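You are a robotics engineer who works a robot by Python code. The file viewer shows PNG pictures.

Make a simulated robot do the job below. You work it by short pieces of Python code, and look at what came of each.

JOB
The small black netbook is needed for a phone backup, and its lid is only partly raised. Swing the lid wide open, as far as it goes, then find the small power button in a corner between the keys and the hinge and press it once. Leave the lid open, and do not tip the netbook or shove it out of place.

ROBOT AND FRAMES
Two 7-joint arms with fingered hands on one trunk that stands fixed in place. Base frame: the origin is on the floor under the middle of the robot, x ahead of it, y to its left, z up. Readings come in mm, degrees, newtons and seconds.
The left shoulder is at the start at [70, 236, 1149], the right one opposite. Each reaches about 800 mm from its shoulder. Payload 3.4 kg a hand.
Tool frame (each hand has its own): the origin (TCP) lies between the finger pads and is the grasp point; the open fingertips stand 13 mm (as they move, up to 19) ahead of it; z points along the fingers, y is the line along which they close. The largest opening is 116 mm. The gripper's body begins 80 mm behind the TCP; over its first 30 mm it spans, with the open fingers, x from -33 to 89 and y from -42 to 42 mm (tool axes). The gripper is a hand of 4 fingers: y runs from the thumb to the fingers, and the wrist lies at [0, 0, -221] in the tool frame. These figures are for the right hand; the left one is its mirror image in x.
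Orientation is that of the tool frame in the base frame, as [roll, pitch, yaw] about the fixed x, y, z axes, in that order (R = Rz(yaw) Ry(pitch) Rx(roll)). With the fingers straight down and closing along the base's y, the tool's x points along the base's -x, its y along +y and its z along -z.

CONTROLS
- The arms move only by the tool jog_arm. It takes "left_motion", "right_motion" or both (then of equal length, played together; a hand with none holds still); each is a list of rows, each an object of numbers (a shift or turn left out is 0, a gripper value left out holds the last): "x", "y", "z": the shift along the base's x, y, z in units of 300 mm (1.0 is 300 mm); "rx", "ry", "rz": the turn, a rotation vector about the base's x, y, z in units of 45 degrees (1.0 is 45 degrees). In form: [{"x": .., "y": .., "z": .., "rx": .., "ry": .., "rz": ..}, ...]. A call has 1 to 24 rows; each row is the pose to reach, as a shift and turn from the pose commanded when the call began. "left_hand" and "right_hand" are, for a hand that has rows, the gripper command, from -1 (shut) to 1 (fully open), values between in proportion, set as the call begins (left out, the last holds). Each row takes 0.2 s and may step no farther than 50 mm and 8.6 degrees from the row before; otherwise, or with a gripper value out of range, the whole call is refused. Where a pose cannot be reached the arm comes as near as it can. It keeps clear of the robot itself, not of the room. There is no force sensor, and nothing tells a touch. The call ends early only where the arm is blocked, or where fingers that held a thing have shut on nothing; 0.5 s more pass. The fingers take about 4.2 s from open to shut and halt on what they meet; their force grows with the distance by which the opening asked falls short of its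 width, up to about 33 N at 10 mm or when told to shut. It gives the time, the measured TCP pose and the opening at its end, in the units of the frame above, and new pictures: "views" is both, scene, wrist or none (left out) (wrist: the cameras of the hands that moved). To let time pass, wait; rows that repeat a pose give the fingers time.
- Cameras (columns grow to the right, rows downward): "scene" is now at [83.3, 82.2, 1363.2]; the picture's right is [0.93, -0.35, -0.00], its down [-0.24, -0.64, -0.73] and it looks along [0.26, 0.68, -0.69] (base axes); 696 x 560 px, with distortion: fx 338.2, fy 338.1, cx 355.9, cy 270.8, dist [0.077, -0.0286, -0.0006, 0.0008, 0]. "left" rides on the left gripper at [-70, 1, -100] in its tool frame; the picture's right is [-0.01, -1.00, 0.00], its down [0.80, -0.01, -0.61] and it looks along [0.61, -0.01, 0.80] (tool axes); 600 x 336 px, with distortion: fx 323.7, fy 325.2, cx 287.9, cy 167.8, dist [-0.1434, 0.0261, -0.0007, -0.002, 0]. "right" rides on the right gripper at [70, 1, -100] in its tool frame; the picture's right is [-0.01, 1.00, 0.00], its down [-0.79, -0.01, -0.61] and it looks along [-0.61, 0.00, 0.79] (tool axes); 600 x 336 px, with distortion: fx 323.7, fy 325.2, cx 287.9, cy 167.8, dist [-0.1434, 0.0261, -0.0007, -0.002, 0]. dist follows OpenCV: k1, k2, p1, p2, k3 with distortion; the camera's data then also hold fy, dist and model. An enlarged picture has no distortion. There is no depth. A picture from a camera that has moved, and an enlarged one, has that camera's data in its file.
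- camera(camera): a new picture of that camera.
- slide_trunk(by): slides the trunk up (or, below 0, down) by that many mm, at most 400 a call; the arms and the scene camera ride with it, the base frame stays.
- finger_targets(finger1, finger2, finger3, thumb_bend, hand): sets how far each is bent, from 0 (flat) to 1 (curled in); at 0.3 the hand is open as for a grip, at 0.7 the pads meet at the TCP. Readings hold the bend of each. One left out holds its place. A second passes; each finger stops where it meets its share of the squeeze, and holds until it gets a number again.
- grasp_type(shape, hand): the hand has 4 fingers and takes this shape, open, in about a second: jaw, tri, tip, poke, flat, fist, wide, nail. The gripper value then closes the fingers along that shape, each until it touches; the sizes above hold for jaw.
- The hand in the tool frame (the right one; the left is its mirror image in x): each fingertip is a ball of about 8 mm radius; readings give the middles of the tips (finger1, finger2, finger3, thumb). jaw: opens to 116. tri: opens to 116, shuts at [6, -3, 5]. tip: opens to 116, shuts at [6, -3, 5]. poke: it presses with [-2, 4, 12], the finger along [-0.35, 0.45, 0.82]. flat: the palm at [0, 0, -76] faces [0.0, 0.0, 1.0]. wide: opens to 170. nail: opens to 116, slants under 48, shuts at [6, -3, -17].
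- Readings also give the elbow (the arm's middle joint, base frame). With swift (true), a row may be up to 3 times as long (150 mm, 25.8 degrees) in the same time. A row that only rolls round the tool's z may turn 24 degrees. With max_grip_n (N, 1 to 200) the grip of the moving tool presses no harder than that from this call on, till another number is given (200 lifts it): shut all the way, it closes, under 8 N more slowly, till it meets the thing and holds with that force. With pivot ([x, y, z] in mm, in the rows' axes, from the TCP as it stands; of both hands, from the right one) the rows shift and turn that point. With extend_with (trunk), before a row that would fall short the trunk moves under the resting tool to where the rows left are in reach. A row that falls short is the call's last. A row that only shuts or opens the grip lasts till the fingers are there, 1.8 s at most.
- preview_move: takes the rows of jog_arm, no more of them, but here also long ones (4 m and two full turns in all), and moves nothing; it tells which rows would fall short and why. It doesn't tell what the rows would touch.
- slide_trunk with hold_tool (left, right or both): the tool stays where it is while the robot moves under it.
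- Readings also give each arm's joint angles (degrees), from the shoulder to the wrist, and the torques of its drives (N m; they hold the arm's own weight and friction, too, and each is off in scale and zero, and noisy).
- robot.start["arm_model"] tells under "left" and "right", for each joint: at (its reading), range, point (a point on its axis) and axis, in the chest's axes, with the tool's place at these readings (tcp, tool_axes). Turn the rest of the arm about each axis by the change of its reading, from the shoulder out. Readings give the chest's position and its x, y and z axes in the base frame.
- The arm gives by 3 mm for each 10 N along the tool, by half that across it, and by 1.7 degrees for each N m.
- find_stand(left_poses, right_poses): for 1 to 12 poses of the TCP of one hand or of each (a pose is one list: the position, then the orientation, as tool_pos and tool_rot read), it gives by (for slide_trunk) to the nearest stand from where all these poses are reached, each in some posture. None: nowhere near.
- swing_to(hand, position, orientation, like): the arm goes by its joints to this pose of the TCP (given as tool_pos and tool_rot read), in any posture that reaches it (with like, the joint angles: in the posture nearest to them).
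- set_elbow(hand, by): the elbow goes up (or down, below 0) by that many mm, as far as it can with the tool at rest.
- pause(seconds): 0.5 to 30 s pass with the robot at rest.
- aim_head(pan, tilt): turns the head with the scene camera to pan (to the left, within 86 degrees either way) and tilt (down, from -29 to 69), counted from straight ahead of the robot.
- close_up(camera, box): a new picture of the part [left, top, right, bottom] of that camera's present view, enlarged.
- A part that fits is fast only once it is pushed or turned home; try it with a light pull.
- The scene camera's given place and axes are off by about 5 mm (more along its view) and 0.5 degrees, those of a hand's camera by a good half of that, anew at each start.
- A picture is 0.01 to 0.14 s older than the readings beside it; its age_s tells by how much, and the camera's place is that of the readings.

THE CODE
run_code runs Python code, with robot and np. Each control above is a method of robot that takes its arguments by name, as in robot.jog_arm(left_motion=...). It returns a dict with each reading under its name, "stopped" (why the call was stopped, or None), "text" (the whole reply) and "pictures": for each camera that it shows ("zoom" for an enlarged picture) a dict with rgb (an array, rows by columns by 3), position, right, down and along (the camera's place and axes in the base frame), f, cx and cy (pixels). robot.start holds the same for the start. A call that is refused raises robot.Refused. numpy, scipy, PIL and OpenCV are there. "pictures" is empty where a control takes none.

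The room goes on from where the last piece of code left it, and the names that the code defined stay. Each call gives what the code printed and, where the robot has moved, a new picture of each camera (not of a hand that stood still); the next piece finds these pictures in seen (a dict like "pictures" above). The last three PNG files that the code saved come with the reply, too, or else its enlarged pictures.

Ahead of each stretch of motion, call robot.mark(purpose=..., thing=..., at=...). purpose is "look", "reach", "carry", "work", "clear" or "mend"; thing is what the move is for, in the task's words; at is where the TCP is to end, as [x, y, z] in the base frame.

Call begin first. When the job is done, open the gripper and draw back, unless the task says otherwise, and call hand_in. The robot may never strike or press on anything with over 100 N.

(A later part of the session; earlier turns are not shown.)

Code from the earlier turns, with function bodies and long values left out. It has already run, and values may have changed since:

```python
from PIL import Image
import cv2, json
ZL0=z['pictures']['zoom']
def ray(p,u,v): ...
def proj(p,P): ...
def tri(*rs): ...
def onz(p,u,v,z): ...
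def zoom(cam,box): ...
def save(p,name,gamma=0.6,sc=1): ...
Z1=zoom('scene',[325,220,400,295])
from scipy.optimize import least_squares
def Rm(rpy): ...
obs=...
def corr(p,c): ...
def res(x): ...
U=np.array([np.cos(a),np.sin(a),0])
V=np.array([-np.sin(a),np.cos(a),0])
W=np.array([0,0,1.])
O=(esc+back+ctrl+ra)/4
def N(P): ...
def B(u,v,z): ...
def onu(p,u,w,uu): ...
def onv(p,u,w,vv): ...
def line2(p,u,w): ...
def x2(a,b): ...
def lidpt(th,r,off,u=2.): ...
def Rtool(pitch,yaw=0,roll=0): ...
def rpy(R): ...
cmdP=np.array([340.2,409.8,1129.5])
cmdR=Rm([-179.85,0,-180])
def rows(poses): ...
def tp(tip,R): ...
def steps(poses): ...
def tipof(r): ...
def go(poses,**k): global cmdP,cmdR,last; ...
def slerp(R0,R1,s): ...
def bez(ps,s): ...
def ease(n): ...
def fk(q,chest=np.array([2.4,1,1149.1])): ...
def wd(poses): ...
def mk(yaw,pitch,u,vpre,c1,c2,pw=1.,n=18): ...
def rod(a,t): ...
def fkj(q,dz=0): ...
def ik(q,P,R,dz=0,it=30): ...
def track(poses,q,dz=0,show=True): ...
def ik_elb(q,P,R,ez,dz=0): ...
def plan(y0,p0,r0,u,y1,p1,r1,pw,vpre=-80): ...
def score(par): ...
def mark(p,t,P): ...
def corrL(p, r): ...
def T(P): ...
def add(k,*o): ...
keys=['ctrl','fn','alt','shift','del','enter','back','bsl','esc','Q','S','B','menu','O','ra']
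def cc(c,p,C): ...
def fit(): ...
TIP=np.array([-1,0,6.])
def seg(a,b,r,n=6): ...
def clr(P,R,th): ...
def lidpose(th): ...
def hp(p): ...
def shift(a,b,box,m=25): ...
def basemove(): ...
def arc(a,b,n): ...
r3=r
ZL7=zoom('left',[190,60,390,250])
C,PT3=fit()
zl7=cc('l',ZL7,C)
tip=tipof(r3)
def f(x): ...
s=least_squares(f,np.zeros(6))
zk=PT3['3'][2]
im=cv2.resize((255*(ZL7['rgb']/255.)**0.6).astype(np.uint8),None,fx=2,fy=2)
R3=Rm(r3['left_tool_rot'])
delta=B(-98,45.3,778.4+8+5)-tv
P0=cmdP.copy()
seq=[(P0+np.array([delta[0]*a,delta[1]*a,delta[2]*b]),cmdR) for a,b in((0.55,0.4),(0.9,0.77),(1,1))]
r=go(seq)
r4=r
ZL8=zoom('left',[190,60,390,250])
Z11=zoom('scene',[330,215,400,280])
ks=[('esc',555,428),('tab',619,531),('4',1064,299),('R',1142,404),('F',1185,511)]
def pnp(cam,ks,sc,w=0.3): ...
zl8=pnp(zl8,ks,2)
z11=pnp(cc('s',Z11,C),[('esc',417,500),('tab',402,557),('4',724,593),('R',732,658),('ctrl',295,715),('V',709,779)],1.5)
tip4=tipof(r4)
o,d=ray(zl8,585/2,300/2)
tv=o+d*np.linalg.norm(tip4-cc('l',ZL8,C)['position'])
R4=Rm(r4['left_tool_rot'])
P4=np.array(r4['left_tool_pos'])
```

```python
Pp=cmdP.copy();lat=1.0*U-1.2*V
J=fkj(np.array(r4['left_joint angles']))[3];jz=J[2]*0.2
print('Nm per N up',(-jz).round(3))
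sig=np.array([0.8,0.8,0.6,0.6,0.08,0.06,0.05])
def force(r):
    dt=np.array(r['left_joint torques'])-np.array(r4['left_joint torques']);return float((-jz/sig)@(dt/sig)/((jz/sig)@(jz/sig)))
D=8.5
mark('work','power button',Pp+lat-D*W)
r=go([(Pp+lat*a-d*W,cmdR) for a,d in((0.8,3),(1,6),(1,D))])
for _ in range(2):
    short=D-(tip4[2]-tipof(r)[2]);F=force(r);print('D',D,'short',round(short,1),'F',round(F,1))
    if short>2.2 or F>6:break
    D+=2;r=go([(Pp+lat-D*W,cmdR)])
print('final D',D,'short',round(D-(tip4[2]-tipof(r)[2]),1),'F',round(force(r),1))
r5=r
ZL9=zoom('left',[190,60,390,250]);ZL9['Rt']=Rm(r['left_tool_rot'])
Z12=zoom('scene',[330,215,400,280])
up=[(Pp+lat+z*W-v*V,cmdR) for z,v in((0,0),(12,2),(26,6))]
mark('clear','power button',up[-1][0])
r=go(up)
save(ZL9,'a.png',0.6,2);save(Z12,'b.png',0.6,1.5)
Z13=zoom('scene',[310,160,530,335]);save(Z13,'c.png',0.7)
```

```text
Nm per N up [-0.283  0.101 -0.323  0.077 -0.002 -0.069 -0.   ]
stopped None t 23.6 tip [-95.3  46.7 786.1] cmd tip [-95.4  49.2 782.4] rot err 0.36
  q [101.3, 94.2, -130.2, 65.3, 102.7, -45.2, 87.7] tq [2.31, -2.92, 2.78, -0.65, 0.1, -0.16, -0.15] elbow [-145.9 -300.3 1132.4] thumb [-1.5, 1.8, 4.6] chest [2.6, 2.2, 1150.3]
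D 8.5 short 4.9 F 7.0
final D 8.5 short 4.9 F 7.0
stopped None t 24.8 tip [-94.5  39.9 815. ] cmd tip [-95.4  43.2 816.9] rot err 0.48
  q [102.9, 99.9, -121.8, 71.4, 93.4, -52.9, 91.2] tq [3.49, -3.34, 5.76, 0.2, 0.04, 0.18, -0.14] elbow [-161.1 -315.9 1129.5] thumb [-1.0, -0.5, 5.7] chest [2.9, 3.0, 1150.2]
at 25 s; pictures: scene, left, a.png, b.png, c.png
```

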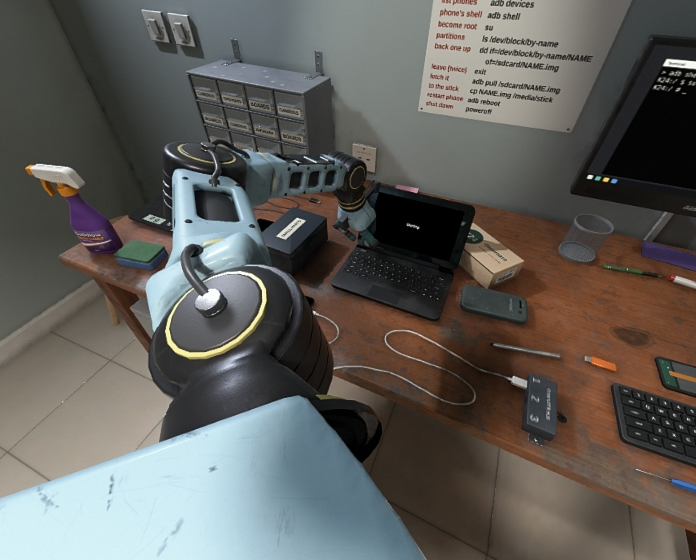

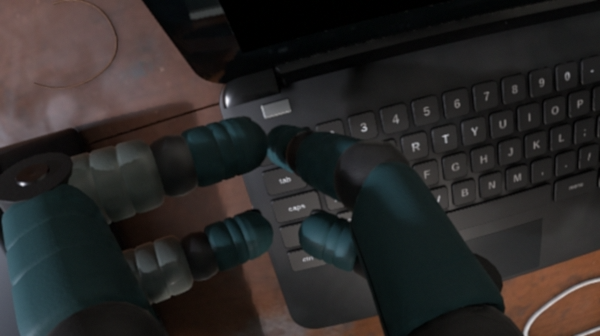

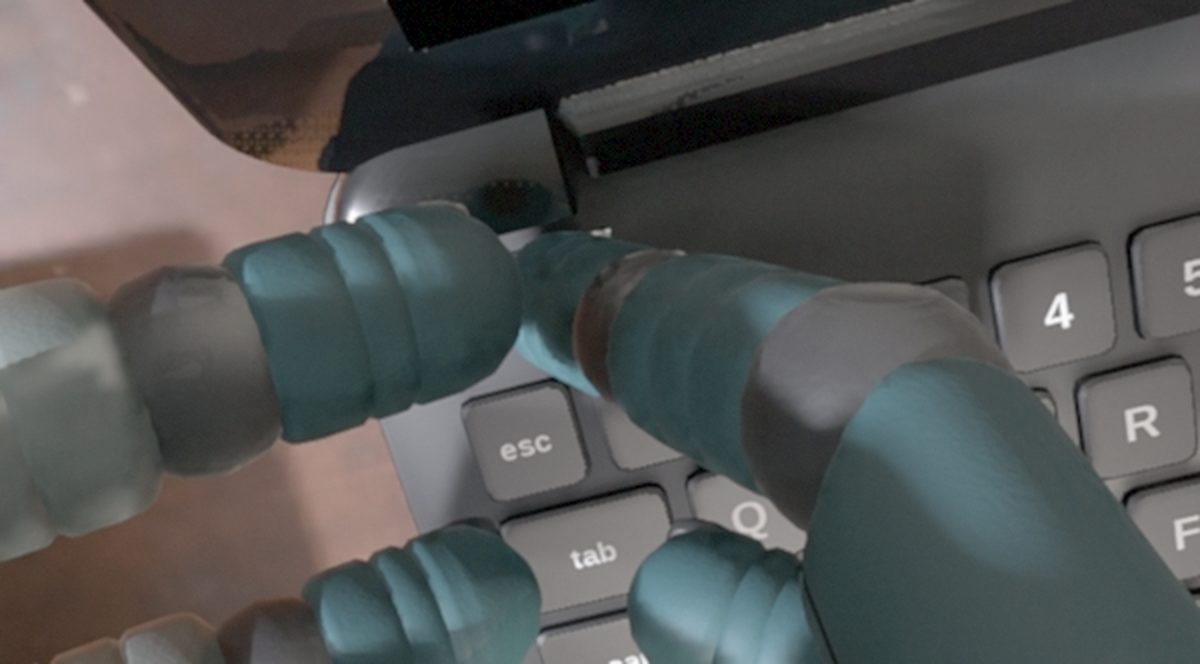

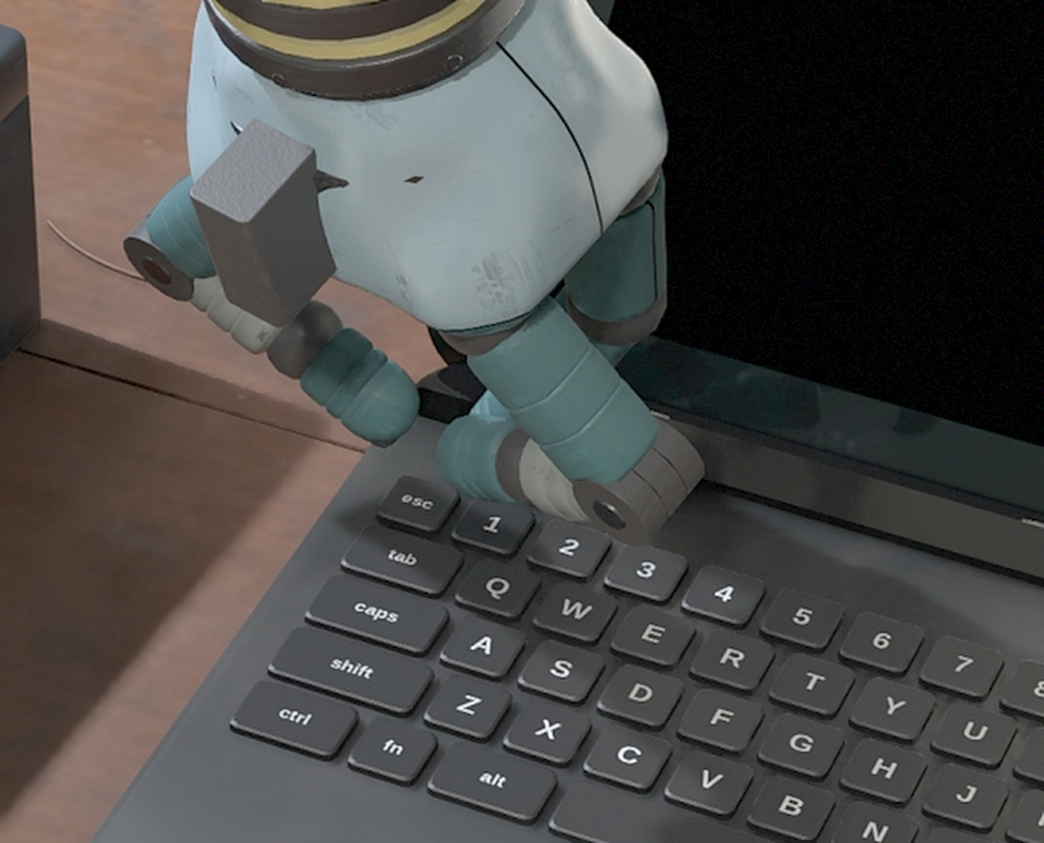

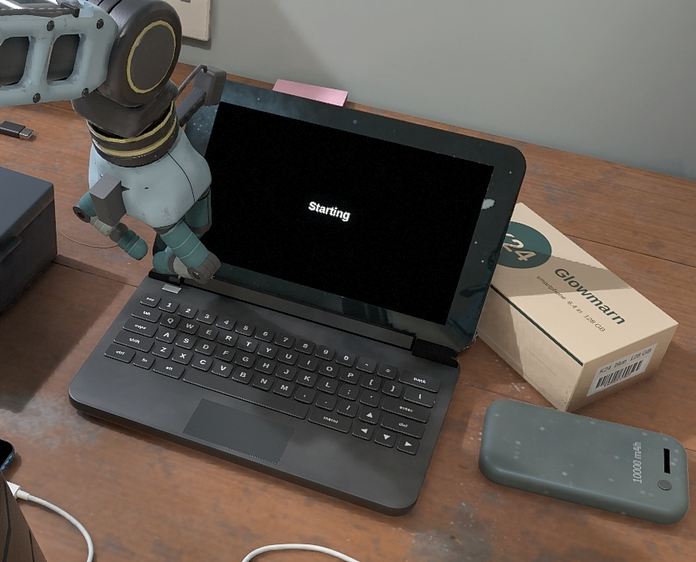

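```python
tn=cmdP+cmdR@TIP;Re=Rtool(45,-20,0)
back_=[tp(bez([tn,B(-90,10,890),B(-40,-40,1000)],s),slerp(cmdR,Re,s**1.5)) for s in ease(10)]
print(steps(back_),[min(clr(*p,129).values()) for p in back_])
pv=robot.preview_move(left_motion=rows(back_))['text'];print(pv)
if pv.startswith('every'):
    mark('clear','netbook',back_[-1][0])
    r=go(back_,left_hand=1.0)
    print(r['left_shape'],r['left_grip_width'],r['left_bend'])
    z,s=basemove()
    Z14=zoom('scene',[310,160,530,335]);save(Z14,'a.png',0.7)
    ZL10=zoom('left',[0,0,600,336]);ZL10['Rt']=Rm(r['left_tool_rot']);save(ZL10,'b.png',0.55,2)
```

```text
[(9, 0.3), (14, 1.1), (19, 1.9), (23, 2.8), (26, 3.6), (28, 4.1), (28, 4.2), (26, 4.0), (21, 3.3), (14, 2.2)] [40.2, 53.0, 69.9, 90.4, 113.3, 137.6, 161.5, 183.3, 200.9, 212.4]
every row is in reach
left fingertips at the last pose, as now bent (base frame): [[322.0, 623.0, 1033.0], [298.0, 611.0, 1006.0], [308.0, 589.0, 1006.0], [334.0, 614.0, 1001.0]]
stopped None t 27.2 tip [ -40.5  -42.8 1000.7] cmd tip [ -40.  -40. 1000.] rot err 0.3
  q [104.3, 135.5, -93.0, 122.5, 75.3, -57.1, 103.4] tq [-0.83, -2.62, 6.39, 1.44, -0.03, 0.61, -0.19] elbow [-224.4 -466.  1105.3] thumb [-1.0, -0.5, 5.7] chest [1.8, 3.1, 1148.7]
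poke 0.0 [0.73, 0.73, 0.73, 0.25]
static [-0.8 -0.3] 0.75 front keys [0.8 0.1] 0.94 back keys [0.8 0. ] 0.9 (px, 0.33 mm each)
at 27 s; pictures: scene, left, a.png, b.png
```

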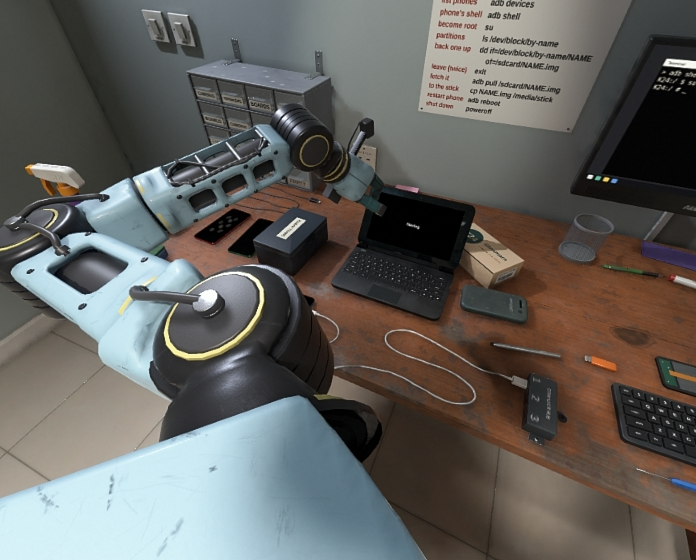

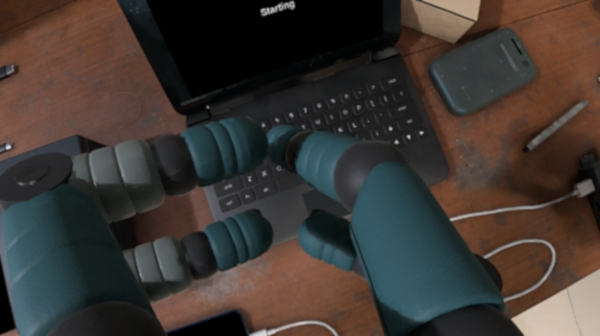

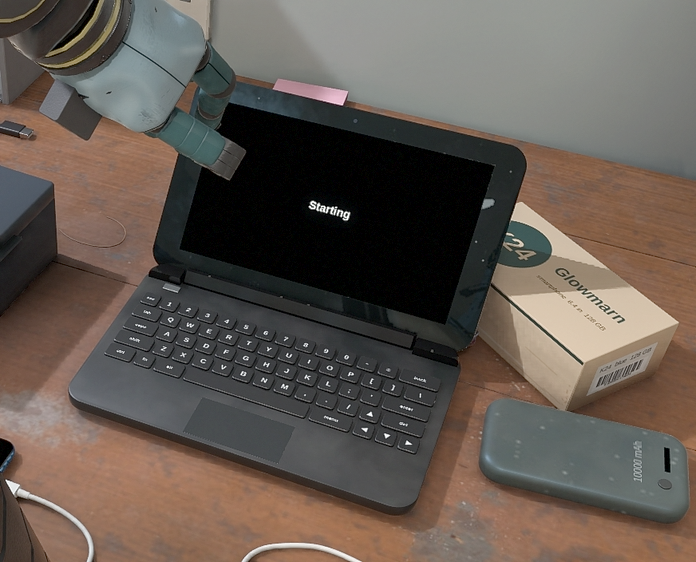

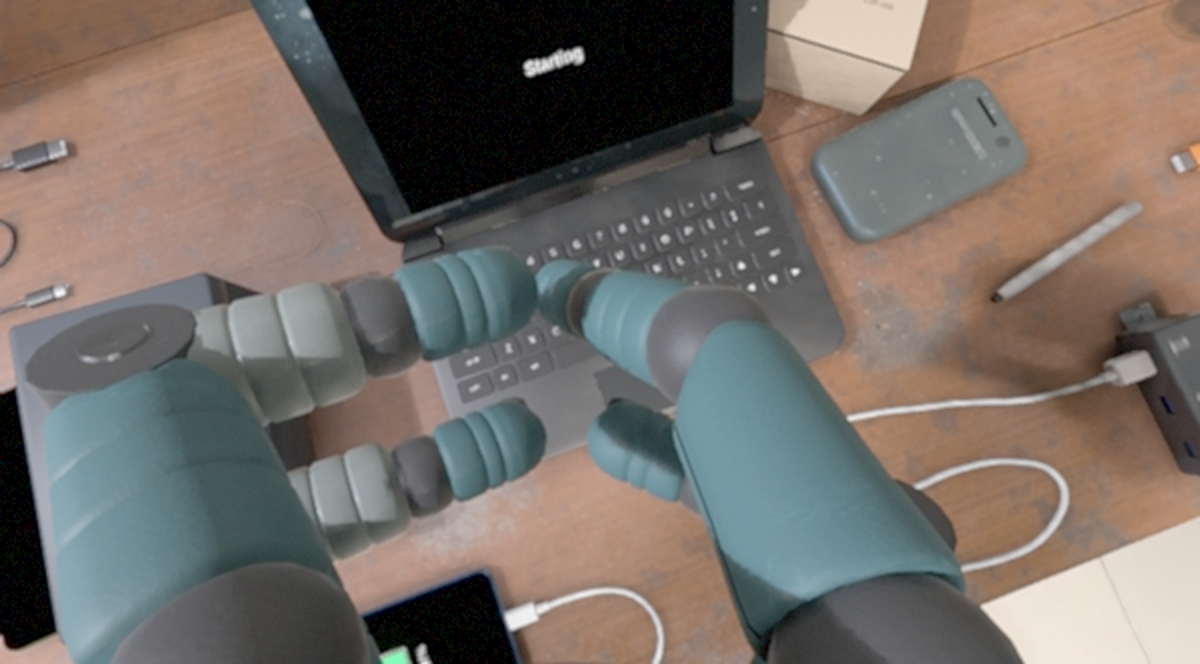

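```python
z14,zl10=cc('s',Z14,C),cc('l',ZL10,C)
c=N(tri(ray(z14,329,210),ray(zl10,553/2,61/2))[0]);bl=N(tri(ray(z14,180,249),ray(zl10,411/2,213/2))[0]);br=N(tri(ray(z14,447,325),ray(zl10,733/2,106/2))[0])
m=(bl+br)/2;print(c,bl,br,'lid angle',180-np.degrees(np.arctan2(c[2]-m[2],c[1]-m[1])))
print('phone plug start',N(onz(cc('l',ZL0,C),430,219,768)),'now',N(onz(zl10,507/2,622/2,768)))
mark('clear','netbook',cmdP)
r=robot.grasp_type(shape='jaw',hand='left');print(r['left_shape'],r['left_grip_width'])
Z15=zoom('scene',[310,160,530,335]);save(Z15,'a.png',0.7)
ZL11=zoom('left',[150,246,310,336]);save(ZL11,'b.png',0.7)
```

```text
[  6.4 114.9 844.2] [-104.7   78.6  793.8] [118.9  78.4 794. ] lid angle 125.89168203543977
phone plug start [-130.6 -186.3  768. ] now [-131.2 -184.1  768. ]
jaw 113.6
at 28 s; pictures: scene, left, a.png, b.png
```

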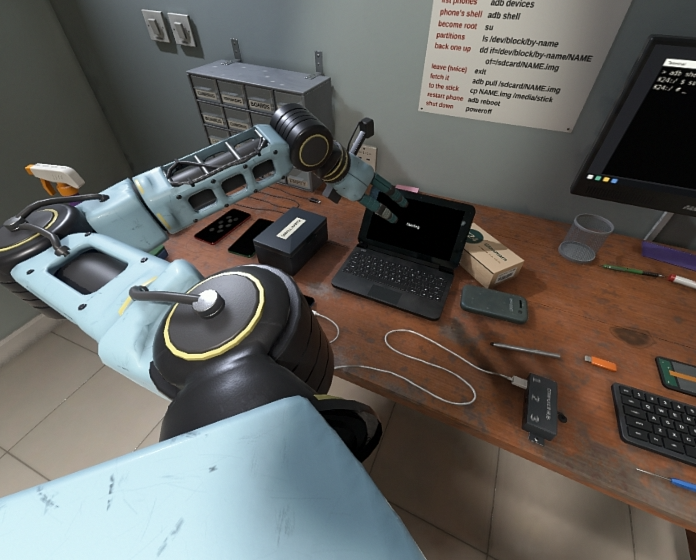

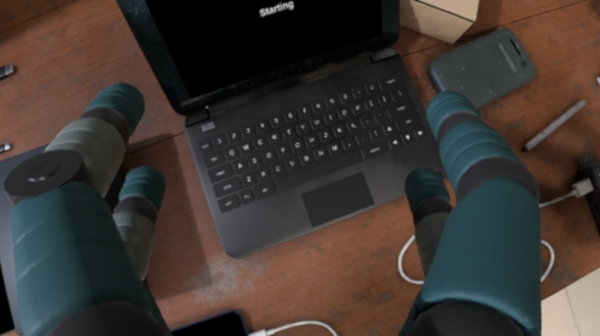

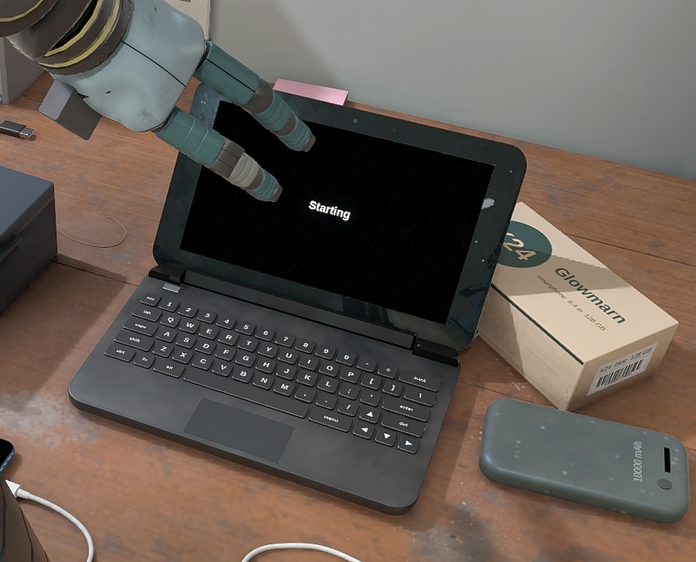

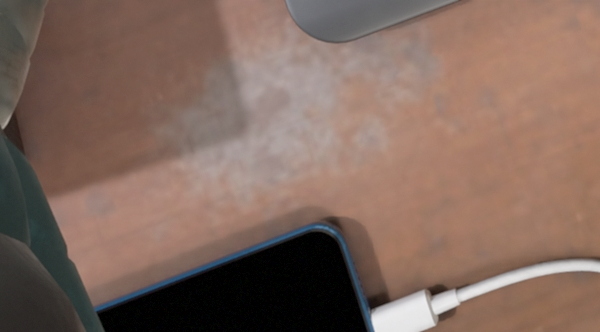

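Request:
hand_in()

```text
Handed in.
```

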